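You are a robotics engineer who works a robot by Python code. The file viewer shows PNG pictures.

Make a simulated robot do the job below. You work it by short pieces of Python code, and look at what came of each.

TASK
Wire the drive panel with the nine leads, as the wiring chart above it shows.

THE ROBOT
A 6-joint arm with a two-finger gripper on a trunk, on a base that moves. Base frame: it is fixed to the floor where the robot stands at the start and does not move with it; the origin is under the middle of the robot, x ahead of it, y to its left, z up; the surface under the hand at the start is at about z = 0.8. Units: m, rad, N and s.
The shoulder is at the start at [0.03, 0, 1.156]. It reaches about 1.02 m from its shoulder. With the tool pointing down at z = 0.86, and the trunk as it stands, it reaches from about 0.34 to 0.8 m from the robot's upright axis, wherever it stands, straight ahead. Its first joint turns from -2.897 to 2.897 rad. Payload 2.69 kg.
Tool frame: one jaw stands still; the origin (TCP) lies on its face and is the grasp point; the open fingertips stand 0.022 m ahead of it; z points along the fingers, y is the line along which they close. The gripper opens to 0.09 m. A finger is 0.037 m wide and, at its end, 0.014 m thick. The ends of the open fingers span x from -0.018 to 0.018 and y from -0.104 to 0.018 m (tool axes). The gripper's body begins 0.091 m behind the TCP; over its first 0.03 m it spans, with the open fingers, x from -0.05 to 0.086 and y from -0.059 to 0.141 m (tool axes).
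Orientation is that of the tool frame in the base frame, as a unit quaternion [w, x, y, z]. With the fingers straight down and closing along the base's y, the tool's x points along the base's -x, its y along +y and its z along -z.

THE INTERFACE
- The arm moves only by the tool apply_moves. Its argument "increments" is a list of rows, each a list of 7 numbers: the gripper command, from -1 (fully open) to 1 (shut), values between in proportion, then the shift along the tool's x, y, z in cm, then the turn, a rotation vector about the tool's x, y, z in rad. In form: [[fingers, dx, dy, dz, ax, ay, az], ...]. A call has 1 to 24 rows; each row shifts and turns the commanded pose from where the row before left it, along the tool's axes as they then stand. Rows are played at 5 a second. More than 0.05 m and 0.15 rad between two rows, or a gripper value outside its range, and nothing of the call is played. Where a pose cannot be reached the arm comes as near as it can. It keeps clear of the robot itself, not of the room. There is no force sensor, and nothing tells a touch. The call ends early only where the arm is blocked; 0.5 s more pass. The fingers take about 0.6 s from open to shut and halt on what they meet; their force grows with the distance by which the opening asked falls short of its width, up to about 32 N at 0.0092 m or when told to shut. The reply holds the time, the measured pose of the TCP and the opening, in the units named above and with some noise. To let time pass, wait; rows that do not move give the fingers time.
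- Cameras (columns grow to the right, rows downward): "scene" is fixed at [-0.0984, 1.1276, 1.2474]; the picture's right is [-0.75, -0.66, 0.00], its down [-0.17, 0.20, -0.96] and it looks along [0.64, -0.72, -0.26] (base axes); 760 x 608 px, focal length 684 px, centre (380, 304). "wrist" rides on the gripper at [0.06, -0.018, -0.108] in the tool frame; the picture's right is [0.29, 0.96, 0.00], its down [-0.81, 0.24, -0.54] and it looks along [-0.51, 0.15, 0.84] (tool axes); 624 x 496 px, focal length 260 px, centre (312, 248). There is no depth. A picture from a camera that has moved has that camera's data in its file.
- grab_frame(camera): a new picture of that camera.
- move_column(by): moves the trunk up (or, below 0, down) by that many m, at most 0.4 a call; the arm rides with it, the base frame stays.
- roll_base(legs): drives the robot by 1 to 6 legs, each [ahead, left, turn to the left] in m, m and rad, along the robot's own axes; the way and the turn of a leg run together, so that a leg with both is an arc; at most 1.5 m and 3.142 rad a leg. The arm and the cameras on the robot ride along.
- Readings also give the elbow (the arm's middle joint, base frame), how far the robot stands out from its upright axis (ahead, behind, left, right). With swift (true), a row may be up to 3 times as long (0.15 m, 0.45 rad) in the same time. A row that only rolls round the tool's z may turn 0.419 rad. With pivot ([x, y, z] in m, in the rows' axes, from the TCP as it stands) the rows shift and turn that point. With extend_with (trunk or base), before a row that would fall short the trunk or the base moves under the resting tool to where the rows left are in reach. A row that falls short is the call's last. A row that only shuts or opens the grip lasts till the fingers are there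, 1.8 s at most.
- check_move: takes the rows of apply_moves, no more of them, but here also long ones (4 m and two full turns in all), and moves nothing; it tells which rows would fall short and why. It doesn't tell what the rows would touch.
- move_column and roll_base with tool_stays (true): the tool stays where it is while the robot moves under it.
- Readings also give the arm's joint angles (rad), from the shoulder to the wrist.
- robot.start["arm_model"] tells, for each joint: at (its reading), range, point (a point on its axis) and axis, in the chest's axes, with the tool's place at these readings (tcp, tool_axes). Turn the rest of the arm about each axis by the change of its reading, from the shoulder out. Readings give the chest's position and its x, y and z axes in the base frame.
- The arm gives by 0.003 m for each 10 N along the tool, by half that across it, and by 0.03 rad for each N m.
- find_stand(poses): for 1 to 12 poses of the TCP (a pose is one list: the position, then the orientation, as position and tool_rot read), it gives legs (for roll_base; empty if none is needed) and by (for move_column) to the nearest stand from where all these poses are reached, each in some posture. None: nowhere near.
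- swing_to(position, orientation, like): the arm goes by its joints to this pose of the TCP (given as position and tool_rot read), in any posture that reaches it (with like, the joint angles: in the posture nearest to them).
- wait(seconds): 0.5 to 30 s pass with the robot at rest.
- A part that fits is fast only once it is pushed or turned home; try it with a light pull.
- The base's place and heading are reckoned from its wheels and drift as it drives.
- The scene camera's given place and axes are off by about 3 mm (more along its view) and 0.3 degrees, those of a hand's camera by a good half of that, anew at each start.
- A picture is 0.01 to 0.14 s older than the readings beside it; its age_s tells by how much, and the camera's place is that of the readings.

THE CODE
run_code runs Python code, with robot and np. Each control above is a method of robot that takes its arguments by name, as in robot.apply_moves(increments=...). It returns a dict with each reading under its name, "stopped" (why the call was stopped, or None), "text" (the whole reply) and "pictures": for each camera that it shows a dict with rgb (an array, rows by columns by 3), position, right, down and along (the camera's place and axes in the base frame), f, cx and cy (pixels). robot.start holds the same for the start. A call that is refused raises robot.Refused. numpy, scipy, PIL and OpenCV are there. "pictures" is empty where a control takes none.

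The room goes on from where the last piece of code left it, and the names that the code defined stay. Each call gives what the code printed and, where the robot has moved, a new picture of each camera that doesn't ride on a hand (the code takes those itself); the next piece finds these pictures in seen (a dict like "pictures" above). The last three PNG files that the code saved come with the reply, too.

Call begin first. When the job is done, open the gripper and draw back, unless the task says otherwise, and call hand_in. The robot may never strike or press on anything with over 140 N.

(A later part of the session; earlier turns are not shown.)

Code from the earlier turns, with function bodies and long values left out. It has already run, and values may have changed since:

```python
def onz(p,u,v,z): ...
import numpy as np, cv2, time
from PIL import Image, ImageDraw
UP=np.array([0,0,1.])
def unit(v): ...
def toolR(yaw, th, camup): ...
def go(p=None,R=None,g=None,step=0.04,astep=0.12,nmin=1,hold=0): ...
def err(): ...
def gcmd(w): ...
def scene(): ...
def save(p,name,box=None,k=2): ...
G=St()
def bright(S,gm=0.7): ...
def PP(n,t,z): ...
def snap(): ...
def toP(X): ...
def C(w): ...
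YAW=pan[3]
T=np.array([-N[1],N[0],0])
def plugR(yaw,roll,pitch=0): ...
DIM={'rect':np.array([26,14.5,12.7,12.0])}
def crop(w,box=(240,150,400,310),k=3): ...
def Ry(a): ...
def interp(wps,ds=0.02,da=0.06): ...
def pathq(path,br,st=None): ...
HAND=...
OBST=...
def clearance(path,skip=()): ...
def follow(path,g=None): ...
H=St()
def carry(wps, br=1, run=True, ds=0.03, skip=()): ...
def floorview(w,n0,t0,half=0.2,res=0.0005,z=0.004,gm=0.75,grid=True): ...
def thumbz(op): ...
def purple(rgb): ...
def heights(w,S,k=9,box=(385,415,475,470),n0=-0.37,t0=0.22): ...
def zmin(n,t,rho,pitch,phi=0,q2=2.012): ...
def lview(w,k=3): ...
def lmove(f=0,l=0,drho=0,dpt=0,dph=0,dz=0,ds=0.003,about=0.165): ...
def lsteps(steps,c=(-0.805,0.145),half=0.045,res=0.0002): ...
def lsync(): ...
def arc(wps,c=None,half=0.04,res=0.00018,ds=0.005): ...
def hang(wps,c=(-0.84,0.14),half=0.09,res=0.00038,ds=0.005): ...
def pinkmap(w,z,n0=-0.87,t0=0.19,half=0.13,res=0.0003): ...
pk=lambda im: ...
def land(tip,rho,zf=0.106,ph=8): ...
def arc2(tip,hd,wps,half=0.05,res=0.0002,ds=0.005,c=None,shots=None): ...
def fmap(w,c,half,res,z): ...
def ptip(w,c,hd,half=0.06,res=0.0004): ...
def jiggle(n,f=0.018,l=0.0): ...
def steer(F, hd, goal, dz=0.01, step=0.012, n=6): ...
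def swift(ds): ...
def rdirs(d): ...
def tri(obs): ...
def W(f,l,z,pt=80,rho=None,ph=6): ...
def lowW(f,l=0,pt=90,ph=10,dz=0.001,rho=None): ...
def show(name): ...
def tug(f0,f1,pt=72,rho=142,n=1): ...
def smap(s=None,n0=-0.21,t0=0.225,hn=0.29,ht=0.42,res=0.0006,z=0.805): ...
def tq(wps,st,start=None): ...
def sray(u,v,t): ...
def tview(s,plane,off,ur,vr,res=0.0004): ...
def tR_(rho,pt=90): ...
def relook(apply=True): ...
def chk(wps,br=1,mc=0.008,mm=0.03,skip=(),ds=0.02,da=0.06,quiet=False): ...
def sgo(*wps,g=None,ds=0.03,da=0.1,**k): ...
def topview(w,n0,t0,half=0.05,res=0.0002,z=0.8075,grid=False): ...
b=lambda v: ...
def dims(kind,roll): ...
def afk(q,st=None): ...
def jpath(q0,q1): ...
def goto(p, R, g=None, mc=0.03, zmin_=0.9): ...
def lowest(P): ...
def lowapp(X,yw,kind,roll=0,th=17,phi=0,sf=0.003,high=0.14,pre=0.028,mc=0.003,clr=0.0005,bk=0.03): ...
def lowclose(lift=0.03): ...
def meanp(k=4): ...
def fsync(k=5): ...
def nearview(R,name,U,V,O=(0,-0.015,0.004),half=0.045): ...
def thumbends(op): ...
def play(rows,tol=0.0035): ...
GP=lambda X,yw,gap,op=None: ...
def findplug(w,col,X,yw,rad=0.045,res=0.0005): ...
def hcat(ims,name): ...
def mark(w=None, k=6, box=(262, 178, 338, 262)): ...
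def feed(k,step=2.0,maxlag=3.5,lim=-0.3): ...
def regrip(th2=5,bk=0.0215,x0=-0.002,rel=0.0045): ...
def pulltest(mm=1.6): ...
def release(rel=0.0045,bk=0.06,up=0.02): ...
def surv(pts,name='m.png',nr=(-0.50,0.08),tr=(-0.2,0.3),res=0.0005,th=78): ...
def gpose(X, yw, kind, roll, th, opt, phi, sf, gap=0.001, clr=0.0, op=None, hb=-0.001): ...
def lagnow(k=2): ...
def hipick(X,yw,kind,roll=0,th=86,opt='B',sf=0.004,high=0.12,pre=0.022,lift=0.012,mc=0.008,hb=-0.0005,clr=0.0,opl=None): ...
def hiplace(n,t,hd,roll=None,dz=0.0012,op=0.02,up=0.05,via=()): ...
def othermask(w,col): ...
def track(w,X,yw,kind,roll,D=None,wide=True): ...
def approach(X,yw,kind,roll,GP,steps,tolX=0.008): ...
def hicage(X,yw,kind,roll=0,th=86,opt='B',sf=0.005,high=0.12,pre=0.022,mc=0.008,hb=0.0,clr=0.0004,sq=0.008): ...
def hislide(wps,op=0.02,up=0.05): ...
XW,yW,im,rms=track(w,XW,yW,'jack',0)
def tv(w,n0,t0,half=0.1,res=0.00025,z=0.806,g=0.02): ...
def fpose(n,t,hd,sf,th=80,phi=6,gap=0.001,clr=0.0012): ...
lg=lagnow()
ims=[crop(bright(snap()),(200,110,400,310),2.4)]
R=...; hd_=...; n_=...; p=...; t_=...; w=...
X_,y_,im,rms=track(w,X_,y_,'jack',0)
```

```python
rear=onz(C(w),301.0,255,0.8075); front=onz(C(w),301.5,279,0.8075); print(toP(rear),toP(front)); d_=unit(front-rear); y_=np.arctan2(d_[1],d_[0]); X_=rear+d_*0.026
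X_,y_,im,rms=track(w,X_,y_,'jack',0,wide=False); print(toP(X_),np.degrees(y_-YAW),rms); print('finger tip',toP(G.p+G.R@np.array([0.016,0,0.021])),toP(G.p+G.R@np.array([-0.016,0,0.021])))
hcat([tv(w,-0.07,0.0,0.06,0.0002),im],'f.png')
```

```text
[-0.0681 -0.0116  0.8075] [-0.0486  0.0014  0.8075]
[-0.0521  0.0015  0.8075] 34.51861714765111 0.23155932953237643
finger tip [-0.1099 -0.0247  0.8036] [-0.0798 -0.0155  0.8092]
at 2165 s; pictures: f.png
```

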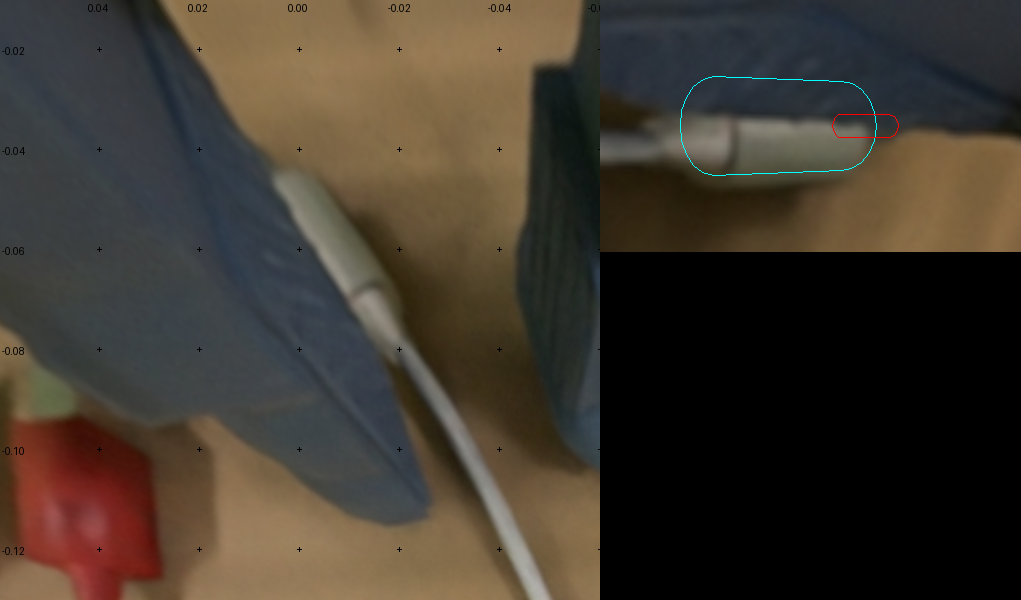

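```python
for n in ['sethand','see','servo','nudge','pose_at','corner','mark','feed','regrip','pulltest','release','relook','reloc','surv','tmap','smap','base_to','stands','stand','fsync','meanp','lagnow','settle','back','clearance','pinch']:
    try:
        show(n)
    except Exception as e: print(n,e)
w=snap(); save(w,'w.png',k=2); S=scene(); save(S,'s.png',k=2)
```

```text
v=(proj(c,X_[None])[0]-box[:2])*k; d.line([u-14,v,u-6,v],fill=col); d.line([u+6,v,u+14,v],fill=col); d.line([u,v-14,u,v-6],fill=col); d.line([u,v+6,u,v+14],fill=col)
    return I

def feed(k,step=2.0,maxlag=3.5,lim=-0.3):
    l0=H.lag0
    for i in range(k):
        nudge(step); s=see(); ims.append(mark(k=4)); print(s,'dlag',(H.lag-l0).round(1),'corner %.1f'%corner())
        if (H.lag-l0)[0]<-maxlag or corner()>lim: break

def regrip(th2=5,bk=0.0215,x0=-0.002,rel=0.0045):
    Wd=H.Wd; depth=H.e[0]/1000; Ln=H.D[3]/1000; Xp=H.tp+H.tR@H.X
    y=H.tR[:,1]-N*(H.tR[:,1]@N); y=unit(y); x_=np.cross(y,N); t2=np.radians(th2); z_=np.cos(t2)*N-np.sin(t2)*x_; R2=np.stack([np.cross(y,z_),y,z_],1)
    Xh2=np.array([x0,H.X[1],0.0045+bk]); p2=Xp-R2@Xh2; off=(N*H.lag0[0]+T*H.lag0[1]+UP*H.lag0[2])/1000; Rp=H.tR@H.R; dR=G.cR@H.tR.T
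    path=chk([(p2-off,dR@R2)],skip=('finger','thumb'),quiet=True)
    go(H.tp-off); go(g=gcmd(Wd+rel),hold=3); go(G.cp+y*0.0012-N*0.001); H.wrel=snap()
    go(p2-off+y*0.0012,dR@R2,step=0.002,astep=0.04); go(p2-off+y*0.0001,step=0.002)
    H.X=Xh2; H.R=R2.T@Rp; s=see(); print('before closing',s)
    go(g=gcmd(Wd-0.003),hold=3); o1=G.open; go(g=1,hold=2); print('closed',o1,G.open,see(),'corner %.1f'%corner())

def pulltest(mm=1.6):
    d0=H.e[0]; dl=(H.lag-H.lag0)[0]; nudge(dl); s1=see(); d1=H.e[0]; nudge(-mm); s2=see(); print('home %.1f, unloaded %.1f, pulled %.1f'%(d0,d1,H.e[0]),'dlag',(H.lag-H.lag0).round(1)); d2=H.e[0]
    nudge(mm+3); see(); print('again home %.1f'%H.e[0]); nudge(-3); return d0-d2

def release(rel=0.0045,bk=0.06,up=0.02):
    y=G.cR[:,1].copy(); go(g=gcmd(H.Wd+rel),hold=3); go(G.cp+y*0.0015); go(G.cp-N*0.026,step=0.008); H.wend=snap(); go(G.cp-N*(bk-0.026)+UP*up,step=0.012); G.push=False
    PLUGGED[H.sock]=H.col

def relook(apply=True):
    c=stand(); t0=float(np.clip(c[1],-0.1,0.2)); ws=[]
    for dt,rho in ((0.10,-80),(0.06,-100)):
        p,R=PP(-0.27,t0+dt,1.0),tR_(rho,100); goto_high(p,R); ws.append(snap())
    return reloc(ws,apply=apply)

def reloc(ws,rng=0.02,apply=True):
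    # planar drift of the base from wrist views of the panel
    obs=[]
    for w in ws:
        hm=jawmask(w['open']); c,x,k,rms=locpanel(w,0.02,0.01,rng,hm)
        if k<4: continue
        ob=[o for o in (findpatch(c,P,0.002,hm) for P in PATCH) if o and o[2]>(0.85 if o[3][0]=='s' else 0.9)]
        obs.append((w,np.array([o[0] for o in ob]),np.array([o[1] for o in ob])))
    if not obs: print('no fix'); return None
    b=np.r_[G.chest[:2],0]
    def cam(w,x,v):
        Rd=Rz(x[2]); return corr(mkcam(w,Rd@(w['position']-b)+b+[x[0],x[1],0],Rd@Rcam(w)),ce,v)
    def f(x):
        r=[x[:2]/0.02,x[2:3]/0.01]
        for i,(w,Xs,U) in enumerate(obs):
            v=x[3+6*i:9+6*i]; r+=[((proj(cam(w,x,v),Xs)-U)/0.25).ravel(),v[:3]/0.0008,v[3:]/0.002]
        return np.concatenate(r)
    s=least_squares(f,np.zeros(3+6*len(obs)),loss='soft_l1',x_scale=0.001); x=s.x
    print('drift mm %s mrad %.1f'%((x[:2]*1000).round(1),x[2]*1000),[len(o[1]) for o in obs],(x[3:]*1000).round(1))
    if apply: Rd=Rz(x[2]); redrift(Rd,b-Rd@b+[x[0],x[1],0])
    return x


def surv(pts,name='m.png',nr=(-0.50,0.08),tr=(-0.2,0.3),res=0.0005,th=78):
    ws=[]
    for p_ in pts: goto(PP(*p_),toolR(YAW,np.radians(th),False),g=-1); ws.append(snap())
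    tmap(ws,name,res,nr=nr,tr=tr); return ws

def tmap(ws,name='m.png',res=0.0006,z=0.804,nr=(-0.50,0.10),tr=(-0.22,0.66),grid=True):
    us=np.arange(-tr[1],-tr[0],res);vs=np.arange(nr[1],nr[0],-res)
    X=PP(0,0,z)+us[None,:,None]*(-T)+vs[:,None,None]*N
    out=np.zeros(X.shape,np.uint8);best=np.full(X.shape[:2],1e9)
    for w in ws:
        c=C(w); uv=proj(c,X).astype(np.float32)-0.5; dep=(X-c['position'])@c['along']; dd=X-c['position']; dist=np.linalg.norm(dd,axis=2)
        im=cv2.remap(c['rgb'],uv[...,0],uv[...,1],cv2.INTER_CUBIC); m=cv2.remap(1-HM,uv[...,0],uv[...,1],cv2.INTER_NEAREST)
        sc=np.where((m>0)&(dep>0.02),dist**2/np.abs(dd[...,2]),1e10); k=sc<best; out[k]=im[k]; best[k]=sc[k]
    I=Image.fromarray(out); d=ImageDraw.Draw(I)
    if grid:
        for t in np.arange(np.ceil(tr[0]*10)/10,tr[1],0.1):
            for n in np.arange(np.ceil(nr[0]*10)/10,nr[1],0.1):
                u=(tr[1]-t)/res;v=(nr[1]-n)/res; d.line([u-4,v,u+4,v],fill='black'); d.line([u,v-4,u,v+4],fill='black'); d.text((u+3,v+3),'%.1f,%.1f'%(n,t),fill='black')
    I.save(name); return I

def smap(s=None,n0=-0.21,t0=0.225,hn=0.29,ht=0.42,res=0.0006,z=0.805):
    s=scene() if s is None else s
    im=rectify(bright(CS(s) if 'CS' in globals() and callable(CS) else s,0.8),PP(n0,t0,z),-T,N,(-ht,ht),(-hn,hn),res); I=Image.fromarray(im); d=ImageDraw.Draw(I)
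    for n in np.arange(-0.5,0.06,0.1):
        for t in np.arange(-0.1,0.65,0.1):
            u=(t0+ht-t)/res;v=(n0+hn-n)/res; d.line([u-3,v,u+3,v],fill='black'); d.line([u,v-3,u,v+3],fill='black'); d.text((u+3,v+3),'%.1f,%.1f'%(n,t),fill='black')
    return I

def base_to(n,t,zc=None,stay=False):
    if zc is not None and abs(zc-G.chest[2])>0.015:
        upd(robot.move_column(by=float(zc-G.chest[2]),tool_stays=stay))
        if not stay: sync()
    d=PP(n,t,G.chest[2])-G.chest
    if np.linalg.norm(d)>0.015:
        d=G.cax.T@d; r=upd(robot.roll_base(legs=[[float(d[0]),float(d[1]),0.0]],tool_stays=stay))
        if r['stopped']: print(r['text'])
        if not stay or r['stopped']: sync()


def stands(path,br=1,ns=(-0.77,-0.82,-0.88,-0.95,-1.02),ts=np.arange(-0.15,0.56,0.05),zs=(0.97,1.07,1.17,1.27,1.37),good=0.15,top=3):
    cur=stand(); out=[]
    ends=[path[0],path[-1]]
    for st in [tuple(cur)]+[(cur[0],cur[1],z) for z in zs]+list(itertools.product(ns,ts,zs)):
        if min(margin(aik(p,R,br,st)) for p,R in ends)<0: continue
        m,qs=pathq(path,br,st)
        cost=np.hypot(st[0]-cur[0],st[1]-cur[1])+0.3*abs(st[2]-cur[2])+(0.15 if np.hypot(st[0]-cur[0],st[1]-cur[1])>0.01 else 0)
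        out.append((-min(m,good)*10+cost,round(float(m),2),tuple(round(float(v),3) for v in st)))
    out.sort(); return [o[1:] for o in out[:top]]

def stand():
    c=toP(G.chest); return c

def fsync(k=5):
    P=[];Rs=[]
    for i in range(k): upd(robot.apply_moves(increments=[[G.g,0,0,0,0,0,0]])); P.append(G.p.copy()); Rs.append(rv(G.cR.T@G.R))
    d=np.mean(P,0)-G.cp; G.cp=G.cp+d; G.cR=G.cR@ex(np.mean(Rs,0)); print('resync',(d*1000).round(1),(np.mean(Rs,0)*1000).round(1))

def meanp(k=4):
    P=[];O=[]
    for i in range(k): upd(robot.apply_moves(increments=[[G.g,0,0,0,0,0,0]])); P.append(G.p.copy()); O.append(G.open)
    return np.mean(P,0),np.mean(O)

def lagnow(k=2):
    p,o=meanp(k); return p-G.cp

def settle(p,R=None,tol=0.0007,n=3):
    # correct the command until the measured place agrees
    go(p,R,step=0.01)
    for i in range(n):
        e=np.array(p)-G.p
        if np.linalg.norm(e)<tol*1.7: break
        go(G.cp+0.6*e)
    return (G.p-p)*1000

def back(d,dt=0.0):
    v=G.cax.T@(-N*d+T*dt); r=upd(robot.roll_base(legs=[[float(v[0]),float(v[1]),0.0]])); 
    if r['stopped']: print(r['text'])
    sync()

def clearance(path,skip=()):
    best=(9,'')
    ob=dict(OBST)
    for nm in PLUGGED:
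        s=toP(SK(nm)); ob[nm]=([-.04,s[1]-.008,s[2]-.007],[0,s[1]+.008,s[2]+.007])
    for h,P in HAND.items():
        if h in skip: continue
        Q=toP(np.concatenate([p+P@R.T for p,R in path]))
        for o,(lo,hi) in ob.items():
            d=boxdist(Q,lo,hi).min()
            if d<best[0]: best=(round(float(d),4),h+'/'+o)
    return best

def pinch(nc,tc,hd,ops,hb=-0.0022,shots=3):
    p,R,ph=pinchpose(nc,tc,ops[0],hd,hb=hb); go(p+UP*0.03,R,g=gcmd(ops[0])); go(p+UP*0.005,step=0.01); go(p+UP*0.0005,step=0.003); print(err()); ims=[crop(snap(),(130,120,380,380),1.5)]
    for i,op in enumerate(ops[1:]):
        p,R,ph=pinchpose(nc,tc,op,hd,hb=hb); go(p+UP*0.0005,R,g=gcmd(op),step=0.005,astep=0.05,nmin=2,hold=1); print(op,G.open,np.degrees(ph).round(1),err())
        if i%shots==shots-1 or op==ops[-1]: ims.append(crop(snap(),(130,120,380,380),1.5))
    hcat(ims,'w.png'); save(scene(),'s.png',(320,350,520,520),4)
at 2165 s; pictures: w.png, s.png
```

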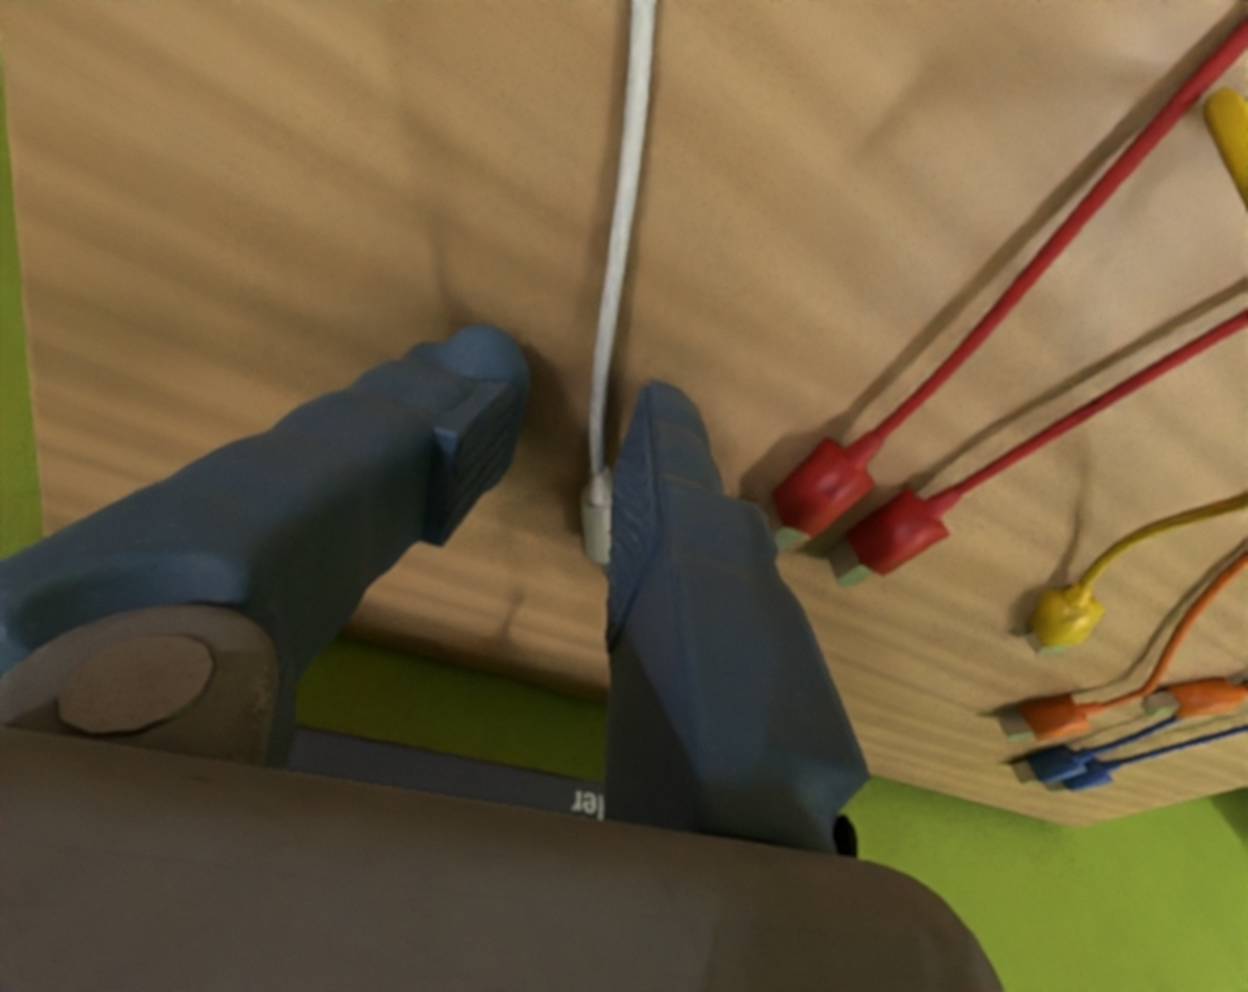

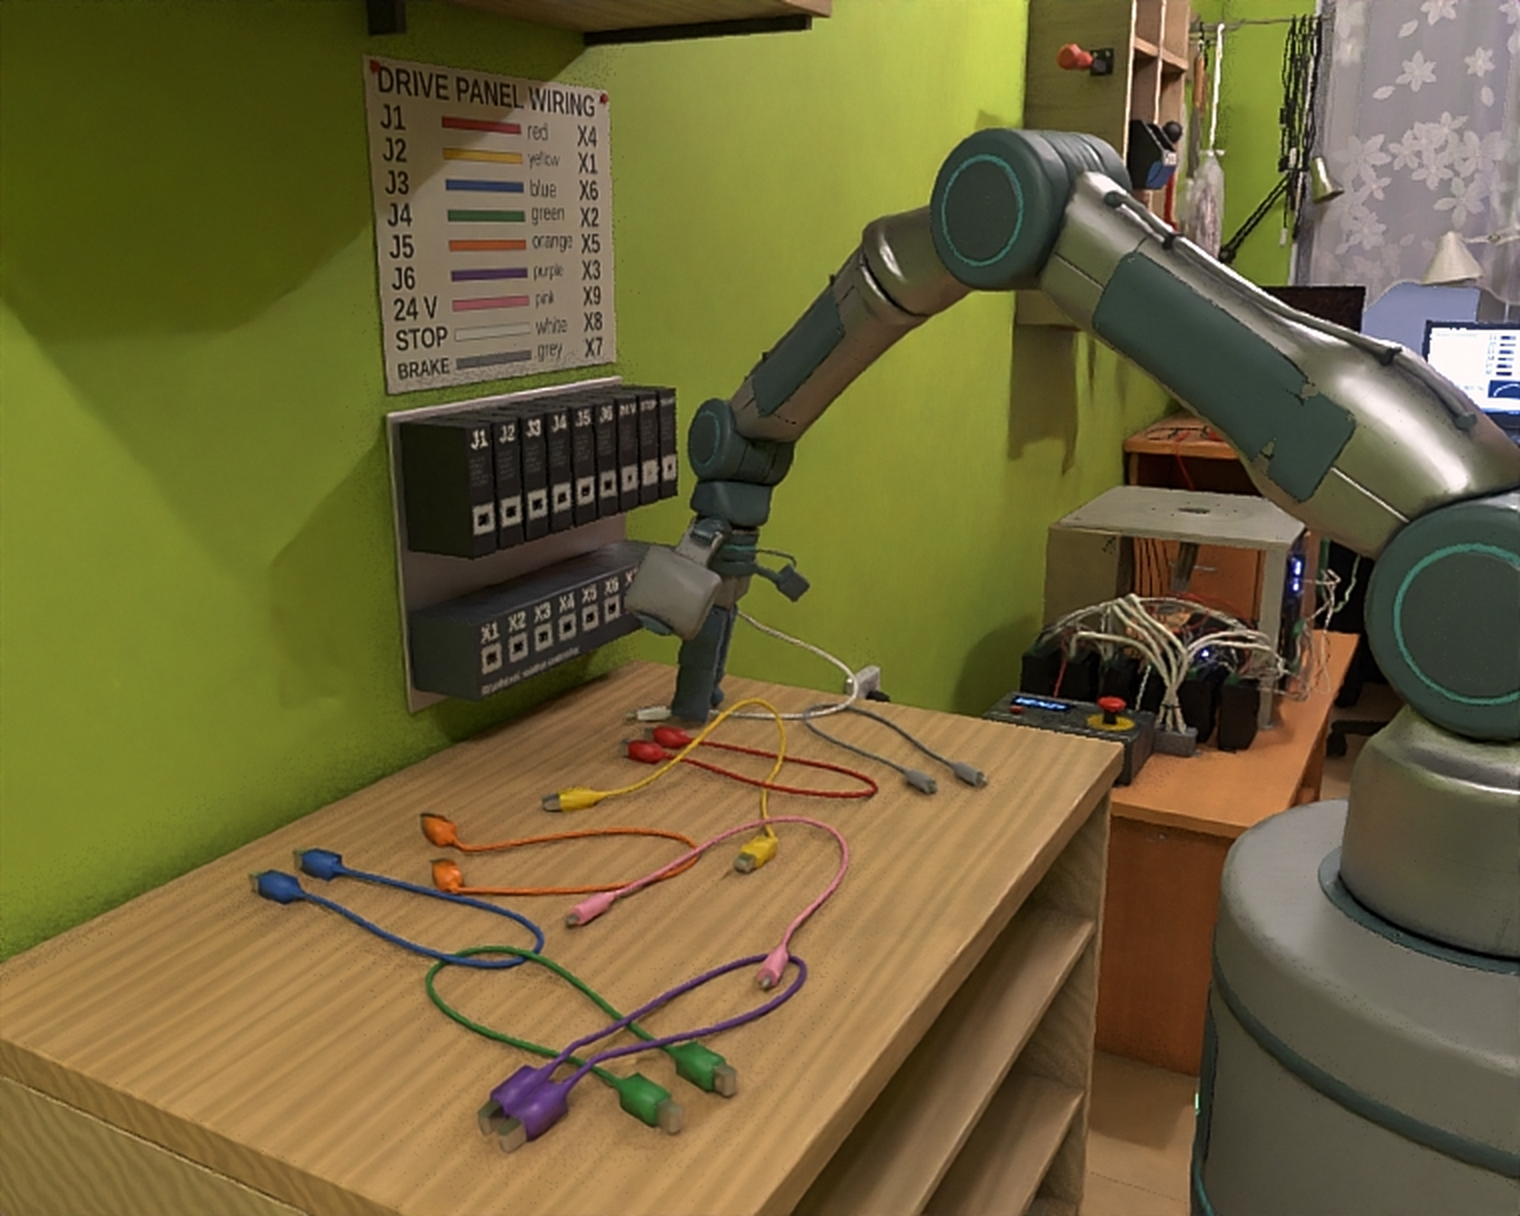

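```python
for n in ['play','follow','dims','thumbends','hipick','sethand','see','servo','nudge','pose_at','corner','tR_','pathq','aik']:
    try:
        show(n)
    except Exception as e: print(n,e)
print(OBST); print({k:(v.min(0).round(3),v.max(0).round(3)) for k,v in HAND.items()})
```

```text
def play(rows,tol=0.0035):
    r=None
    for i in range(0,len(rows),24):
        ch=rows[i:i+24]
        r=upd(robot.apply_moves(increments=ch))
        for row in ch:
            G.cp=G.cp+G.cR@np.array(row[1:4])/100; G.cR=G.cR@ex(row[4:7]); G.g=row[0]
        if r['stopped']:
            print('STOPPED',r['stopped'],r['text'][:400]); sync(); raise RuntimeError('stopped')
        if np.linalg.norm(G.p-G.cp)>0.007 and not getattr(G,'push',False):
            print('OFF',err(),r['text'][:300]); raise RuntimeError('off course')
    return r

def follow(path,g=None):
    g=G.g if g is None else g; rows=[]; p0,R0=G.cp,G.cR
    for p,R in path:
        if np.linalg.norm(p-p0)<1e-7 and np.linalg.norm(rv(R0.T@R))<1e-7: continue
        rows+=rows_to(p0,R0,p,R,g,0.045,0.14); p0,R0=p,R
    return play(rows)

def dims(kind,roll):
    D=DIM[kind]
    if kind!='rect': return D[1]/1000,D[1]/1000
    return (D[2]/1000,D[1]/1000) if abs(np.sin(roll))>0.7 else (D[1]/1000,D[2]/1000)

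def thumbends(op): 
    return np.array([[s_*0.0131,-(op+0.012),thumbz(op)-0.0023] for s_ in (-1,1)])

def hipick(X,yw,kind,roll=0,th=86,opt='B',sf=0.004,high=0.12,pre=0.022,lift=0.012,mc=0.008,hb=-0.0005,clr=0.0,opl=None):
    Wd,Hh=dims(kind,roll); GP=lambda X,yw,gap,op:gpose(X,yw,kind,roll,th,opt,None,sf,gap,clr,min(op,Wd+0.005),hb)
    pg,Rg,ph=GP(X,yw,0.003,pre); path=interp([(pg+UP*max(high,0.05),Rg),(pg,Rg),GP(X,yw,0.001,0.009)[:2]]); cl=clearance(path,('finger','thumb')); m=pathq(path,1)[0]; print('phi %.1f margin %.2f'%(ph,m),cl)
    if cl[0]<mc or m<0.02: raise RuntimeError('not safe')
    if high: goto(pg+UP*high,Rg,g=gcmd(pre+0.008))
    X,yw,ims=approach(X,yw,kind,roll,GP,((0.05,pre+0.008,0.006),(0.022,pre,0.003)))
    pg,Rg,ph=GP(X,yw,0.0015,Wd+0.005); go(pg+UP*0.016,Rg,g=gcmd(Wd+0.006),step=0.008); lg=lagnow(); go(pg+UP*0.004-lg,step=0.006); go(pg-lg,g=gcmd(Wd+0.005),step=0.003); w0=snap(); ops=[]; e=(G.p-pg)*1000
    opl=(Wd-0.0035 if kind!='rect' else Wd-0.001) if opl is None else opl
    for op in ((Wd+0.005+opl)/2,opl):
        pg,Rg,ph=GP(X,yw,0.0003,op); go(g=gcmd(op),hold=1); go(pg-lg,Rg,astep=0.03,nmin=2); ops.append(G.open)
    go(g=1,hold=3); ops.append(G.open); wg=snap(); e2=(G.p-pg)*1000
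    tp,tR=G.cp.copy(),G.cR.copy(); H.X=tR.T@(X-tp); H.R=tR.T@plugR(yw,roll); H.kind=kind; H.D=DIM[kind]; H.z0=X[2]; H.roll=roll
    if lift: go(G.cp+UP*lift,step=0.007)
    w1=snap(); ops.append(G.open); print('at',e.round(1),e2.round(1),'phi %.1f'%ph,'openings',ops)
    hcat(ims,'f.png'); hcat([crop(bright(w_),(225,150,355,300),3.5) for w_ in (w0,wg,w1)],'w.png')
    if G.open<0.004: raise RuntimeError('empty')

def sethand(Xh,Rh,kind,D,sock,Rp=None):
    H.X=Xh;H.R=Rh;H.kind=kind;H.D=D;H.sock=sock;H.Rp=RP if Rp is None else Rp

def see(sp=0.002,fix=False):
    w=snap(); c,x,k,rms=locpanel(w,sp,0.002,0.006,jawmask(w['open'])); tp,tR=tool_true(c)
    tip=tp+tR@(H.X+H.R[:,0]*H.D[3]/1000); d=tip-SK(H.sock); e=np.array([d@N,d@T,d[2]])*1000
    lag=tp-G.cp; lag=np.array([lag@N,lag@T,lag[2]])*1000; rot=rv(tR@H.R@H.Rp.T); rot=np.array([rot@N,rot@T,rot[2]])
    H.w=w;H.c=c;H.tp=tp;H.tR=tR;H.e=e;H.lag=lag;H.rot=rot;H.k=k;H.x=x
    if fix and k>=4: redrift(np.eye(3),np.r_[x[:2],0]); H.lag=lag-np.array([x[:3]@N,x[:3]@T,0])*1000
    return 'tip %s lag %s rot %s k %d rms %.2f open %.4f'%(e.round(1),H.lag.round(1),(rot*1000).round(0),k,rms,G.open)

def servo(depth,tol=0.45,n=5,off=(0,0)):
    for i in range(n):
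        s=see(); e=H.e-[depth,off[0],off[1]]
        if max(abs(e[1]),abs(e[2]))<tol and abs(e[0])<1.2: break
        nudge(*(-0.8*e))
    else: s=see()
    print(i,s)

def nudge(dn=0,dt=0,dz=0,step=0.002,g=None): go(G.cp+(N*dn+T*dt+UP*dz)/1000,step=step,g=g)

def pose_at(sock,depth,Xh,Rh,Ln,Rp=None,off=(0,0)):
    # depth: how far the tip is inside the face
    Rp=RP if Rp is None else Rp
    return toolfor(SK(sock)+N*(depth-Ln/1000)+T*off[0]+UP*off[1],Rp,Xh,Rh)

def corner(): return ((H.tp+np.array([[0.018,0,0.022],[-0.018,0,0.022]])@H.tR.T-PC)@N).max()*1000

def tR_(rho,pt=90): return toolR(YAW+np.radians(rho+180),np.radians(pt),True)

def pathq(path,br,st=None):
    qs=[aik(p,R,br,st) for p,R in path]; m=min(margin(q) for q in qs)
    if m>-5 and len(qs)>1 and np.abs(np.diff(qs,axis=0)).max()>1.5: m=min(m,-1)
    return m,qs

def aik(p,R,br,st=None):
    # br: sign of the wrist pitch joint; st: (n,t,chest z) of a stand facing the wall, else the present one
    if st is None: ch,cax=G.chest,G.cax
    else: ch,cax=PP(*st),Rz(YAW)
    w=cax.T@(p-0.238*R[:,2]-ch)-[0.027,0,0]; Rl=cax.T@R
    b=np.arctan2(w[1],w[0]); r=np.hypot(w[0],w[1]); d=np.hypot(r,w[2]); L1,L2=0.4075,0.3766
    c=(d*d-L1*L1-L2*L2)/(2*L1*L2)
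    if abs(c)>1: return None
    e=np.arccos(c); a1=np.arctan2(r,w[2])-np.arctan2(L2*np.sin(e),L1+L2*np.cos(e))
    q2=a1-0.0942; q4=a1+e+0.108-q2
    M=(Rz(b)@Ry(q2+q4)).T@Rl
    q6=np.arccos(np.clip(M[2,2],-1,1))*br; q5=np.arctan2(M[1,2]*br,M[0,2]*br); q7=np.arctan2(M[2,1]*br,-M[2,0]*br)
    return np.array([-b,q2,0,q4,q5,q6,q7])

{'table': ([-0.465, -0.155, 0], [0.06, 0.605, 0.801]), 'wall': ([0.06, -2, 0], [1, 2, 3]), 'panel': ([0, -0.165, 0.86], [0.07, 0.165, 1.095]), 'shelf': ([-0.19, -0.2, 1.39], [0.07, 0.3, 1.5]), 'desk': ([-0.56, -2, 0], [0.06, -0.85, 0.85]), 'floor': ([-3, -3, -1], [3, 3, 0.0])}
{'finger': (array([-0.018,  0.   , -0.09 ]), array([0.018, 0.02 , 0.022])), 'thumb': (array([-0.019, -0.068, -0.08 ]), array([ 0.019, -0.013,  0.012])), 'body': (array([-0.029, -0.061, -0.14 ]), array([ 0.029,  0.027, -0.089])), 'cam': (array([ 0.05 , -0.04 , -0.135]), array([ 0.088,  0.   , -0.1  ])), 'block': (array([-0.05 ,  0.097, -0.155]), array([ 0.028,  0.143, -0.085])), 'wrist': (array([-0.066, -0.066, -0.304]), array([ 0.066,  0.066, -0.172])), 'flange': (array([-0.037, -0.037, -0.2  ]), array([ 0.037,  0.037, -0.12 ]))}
at 2165 s; pictures: none, as the robot has not moved
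```

```python
def fedge(n,t,hd,th=80,phi=6,clr=0.0015,x=0.018):
    # pose (option B) with the finger's tip edge point (tool x) over (n,t); x=+0.018 is the rear edge
    p,R=fpose(0,0,hd,0,th,phi,0,clr); e=p+R@[x,0,0.022]; d=PP(n,t,0)-e; d[2]=0; return p+d,R
for x in (0.018,-0.018): print(toP(G.cp+G.cR@[x,0,0.022]),toP(G.p+G.R@[x,0,0.022]))
wps=[fedge(-0.102,-0.026,35),fedge(-0.095,-0.023,50)]
path=chk(wps,skip=('finger','thumb'),ds=0.005,da=0.05); follow(path); w1=snap()
X_,y_=findplug(w1,'white',PP(-0.05,0,0.8075),YAW+np.radians(34)); print(toP(X_),np.degrees(y_-YAW))
hcat([crop(bright(w1),(150,100,450,380),3),tv(w1,-0.07,0,0.08,0.0002)],'w.png')
```

```text
[-0.1108 -0.0253  0.7999] [-0.1117 -0.0252  0.8023]
[-0.0769 -0.015   0.8062] [-0.0778 -0.0147  0.8086]
margin 0.77 (0.0209, 'body/X8')
[-0.0535  0.0002  0.8075] 38.53019776192185
at 2168 s; pictures: scene, w.png
```

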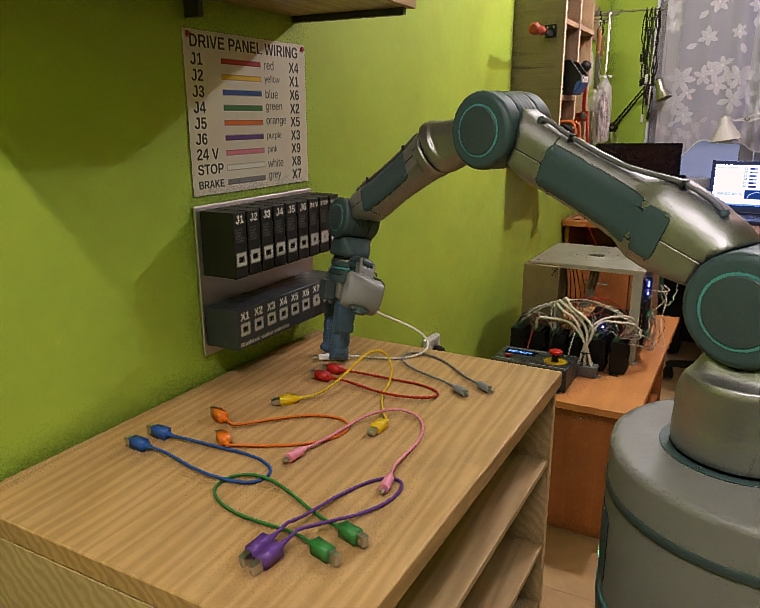

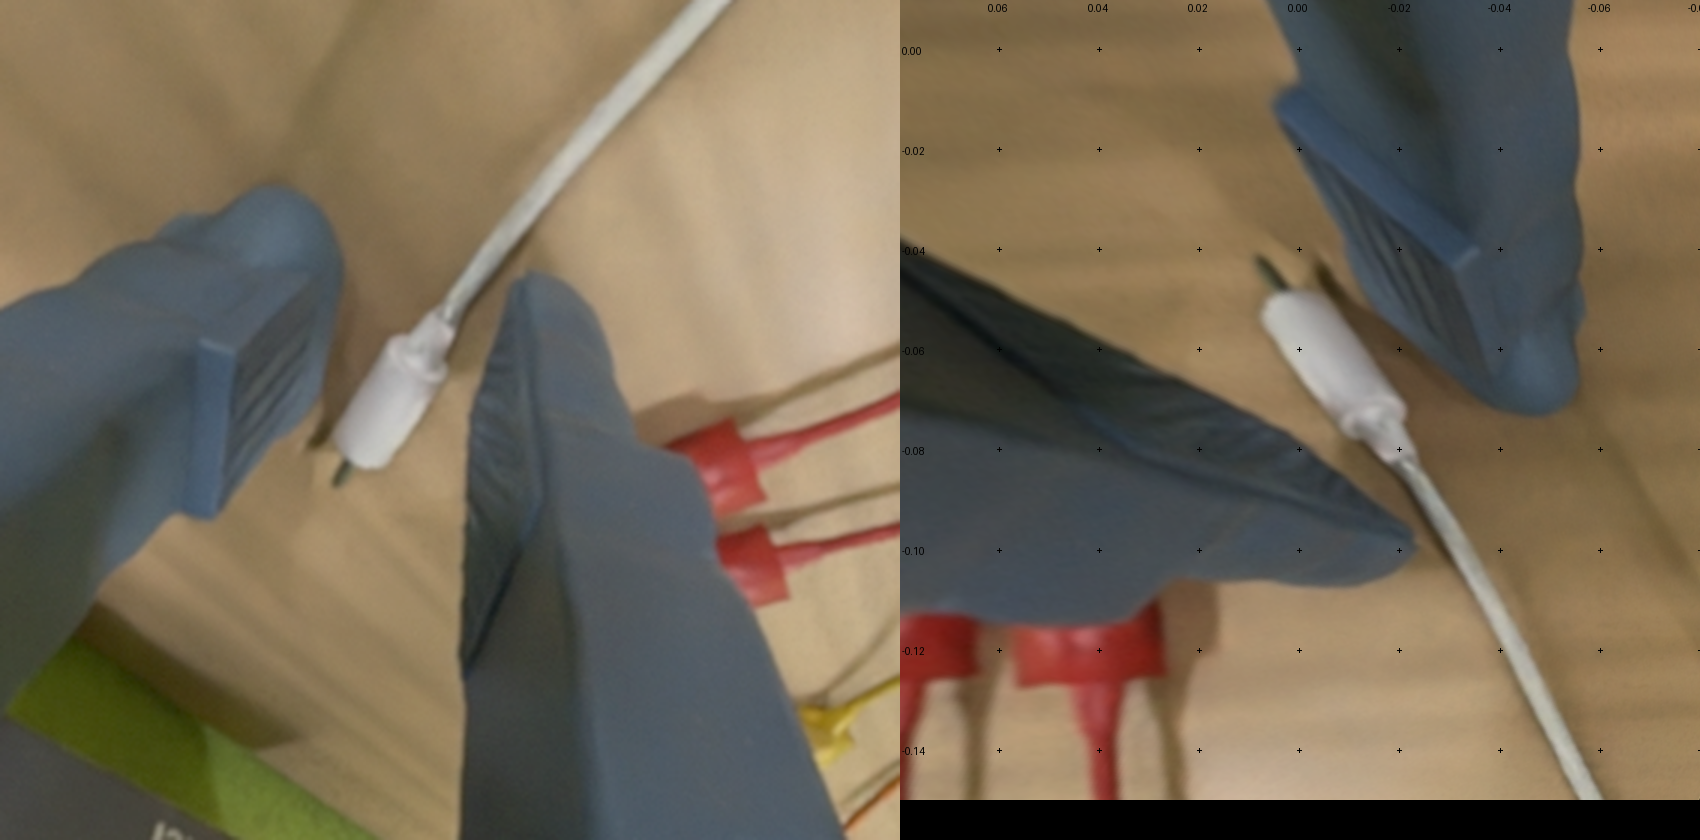

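```python
X_,y_,im,rms=track(w1,X_,y_,'jack',0); print(toP(X_),np.degrees(y_-YAW),rms); im.save('f.png')
for (n,t,hd) in ((-0.052,0.001,36),(-0.12,-0.005,40),(-0.16,-0.005,45),(-0.16,0.0,60),(-0.19,0.0,50)):
  for th,phi in ((80,10),(75,15),(75,20),(86,15),(86,28)):
    p,R=fpose(n,t,hd,0.005,th,phi,0.0005,0.0); print((n,t,hd),th,phi,clearance([(p,R)],('finger','thumb')),round(pathq([(p,R)],1)[0],2))
print(thumbz(0.01),thumbz(0.013),thumbz(0.02)); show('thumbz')
```

```text
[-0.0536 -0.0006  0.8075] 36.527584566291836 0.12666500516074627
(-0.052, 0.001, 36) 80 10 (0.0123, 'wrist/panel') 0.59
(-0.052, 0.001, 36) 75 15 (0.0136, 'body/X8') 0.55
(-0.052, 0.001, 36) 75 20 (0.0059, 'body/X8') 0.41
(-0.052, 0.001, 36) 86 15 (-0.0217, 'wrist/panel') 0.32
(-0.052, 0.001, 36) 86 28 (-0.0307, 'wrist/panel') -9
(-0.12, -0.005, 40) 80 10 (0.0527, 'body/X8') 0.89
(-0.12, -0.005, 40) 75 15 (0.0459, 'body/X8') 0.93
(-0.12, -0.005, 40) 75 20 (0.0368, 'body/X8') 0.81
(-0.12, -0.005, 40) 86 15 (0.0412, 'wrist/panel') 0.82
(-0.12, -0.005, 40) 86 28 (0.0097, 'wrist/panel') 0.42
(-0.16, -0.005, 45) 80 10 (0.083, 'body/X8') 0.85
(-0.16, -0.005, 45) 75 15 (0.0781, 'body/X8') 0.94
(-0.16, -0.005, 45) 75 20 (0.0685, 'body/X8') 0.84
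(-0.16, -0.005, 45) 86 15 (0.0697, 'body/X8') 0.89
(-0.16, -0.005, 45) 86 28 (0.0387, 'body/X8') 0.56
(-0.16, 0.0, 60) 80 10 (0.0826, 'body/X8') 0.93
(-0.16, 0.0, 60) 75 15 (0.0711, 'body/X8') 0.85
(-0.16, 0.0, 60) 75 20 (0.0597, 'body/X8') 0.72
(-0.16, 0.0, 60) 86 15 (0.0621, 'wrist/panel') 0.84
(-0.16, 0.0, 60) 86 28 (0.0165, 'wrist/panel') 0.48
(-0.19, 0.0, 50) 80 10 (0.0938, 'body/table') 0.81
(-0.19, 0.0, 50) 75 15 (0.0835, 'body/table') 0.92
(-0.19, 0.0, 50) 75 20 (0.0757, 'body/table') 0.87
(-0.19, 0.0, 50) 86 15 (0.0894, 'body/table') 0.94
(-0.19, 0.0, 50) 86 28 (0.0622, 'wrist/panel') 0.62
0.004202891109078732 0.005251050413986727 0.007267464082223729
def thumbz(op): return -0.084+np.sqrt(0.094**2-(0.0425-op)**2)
at 2168 s; pictures: f.png
```

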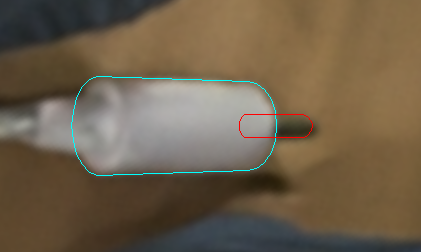

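```python
GPc=lambda gap,th=76,phi=18,sf=0.008,clr=0.0005:gpose(X_,y_,'jack',0,th,'B',phi,sf,gap,clr)[:2]
lg=lagnow(); print(lg*1000)
p,R=GPc(0.004,78,10); go(p+UP*0.001-lg,R,g=gcmd(0.026),step=0.005,astep=0.05)
p,R=GPc(0.001); chk([(p,R)],skip=('finger','thumb'),mc=0.004); go(p-lg,R,g=gcmd(0.02),step=0.004,astep=0.04); w1=snap(); print(err())
go(g=gcmd(0.013),hold=2); print(G.open); go(g=gcmd(0.008),hold=3); print(G.open,err()); w2=snap()
hcat([crop(bright(w_),(225,150,355,300),5) for w_ in (w1,w2)],'w.png')
```

```text
[-1.4485 -0.0987  1.5478]
margin 0.44 (0.0058, 'wrist/panel')
meas-cmd mm [-1.3 -0.7  2.9] mrad [-4.7  1.1  5.5]
0.0125
0.0076 meas-cmd mm [ 0.9 -0.2  3.2] mrad [-3.1 -2.5  4.7]
at 2174 s; pictures: scene, w.png
```

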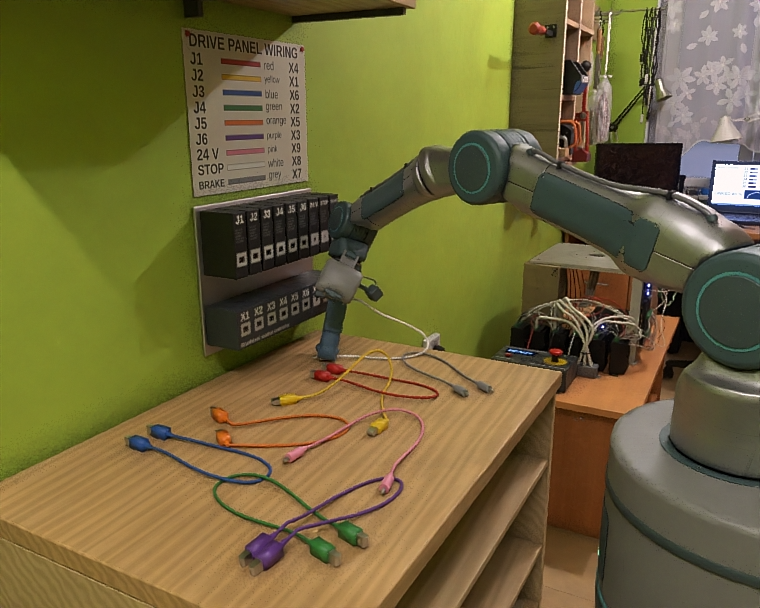

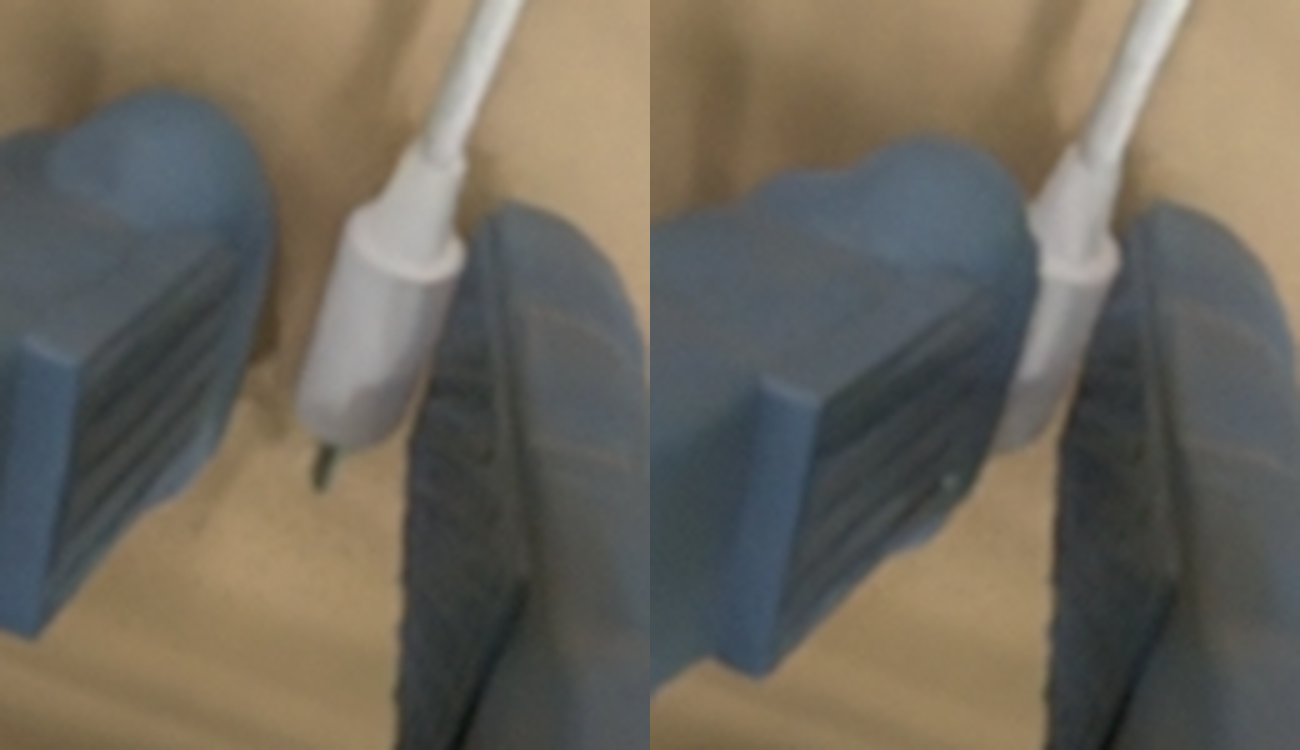

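```python
go(g=gcmd(0.0048),hold=3); print(G.open,err()); ims=[crop(bright(snap()),(225,150,355,300),3.5)]
H.X=G.cR.T@(X_-G.cp); H.R=G.cR.T@plugR(y_,0); H.kind='jack'; H.D=DIM['jack']; H.z0=X_[2]; H.roll=0
for wp in ((-0.08,-0.015,25),(-0.10,-0.03,5)):
    carry([(wp[0],wp[1],H.z0,wp[2],0)],skip=('finger','thumb'),ds=0.008); print(G.open,err()); w=snap(); ims.append(crop(bright(w),(225,150,355,300),3.5))
hcat(ims,'w.png'); save(w,'f.png',k=1.5); save(scene(),'s.png',(280,270,520,430),5)
```

```text
0.0051 meas-cmd mm [-0.   0.2  4.2] mrad [-3.8 -0.3  3.3]
margin 0.43 (0.0044, 'wrist/panel')
0.0055 meas-cmd mm [-1.   0.7  2.5] mrad [-5.8 -3.   3.7]
margin 0.78 (0.0114, 'body/X8')
0.0055 meas-cmd mm [-1.2 -1.1  1.8] mrad [-1.  -1.5 -3.9]
at 2177 s; pictures: scene, w.png, f.png, s.png
```

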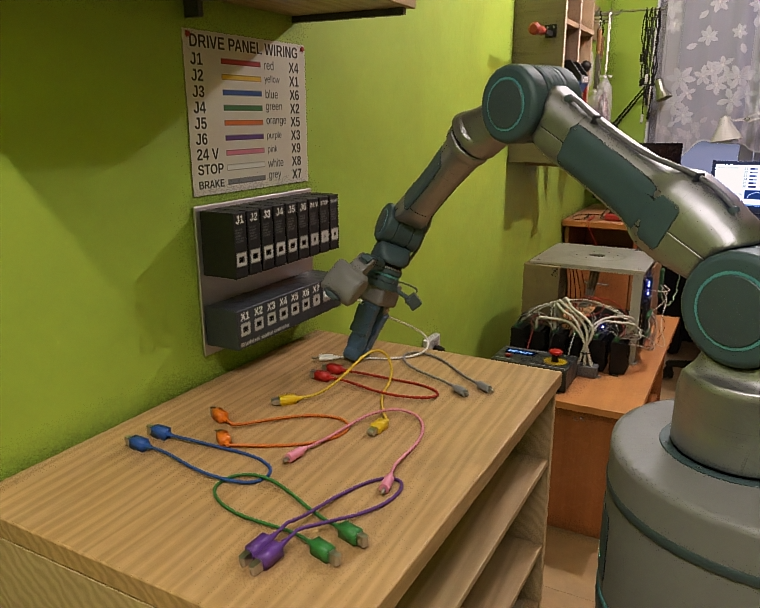

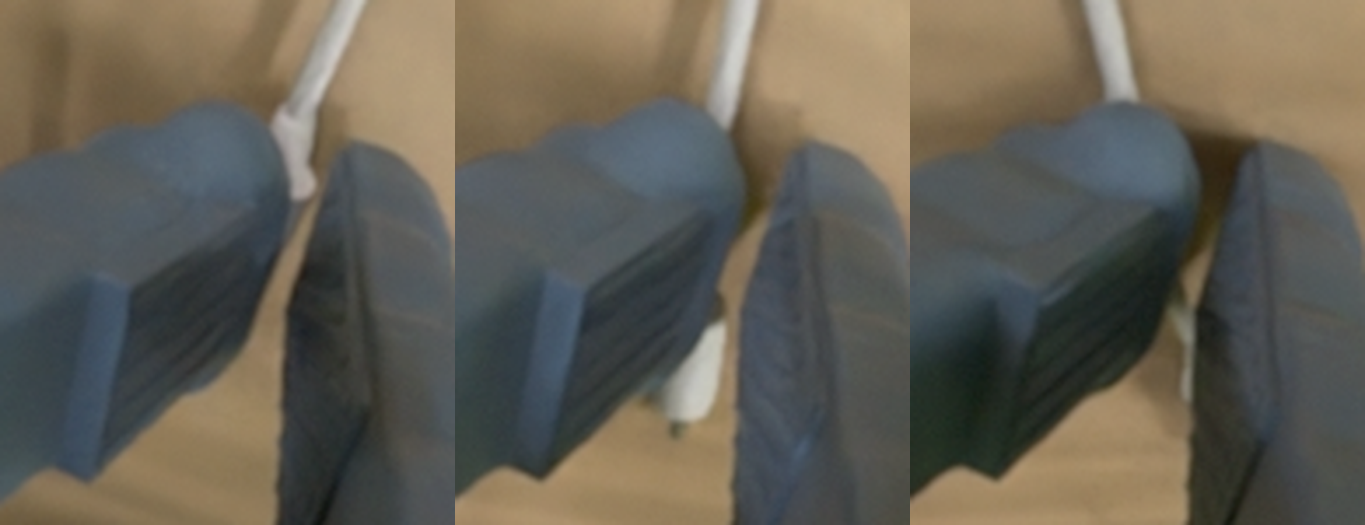

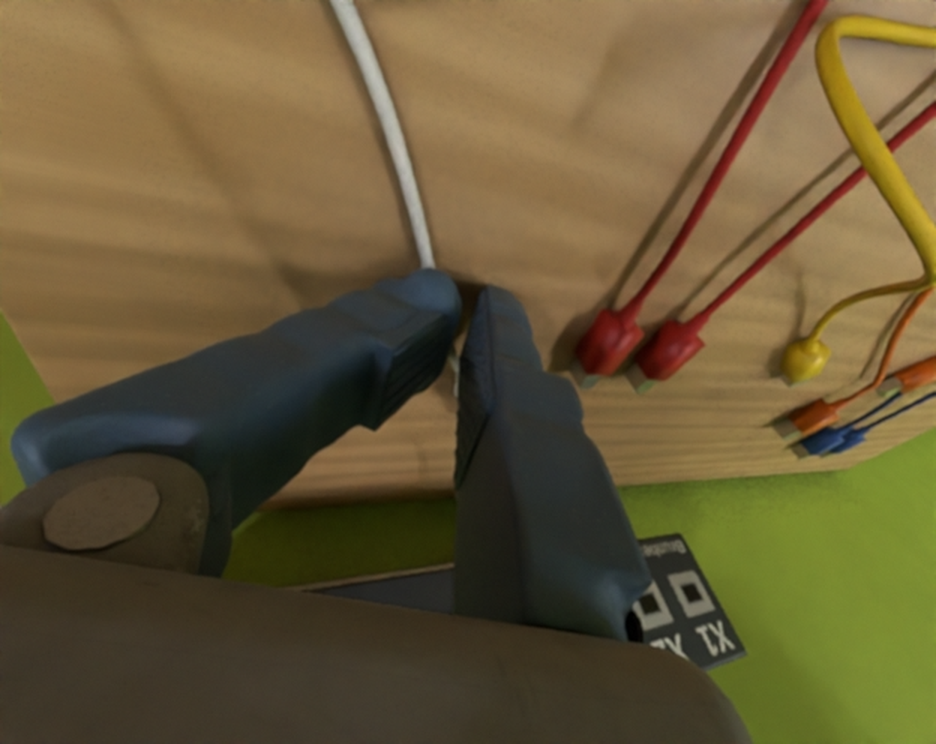

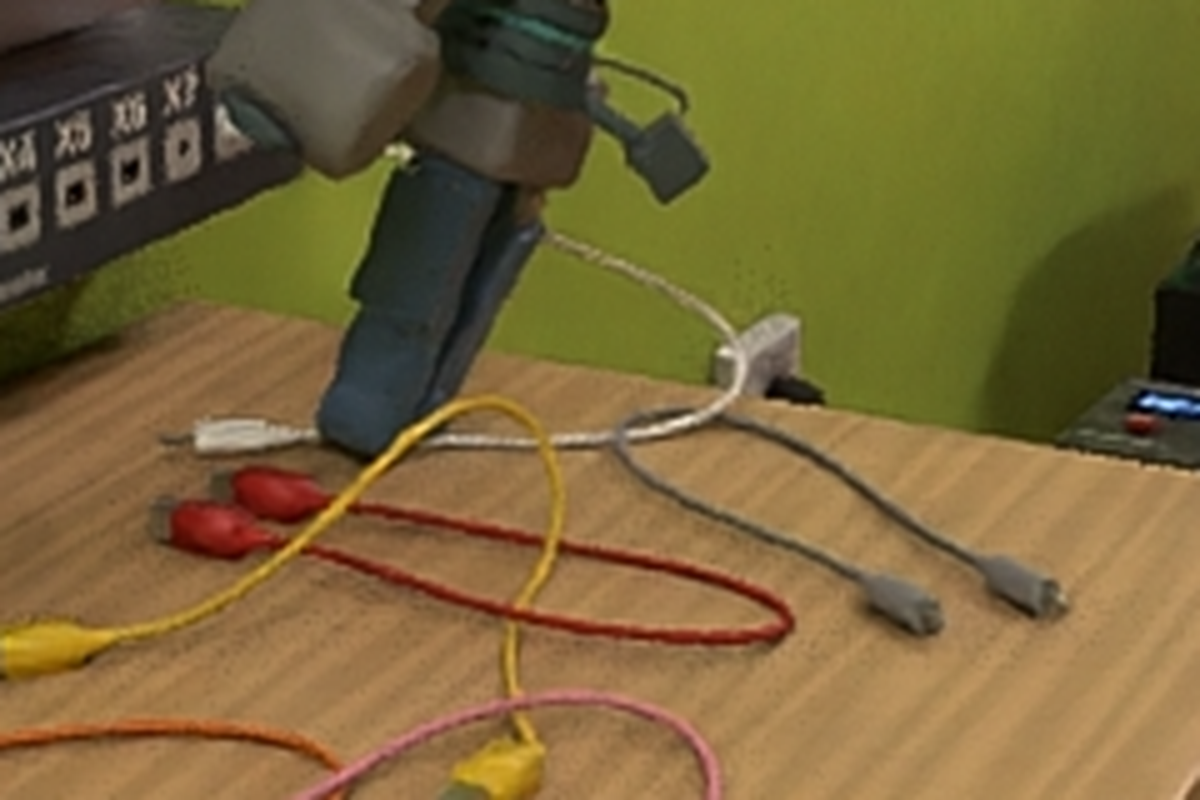

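```python
go(G.cp+UP*0.012,step=0.006); go(G.cp+UP*0.06+T*0.02,g=gcmd(0.03),step=0.02)
p,R=PP(-0.2,0.0,0.96),toolR(YAW,np.radians(80),False); sgo((G.cp+UP*0.06+T*0.02,G.cR),(p,R),g=-1); w1=snap()
sgo((PP(-0.24,-0.12,0.97),R)); w2=snap()
hcat([tv(w1,-0.2,-0.04,0.2,0.00045,0.804,0.04),tv(w2,-0.2,-0.04,0.2,0.00045,0.804,0.04)],'m.png'); S=scene(); save(S,'s.png',(280,270,520,430),5)
```

```text
at 2184 s; pictures: scene, m.png, s.png
```

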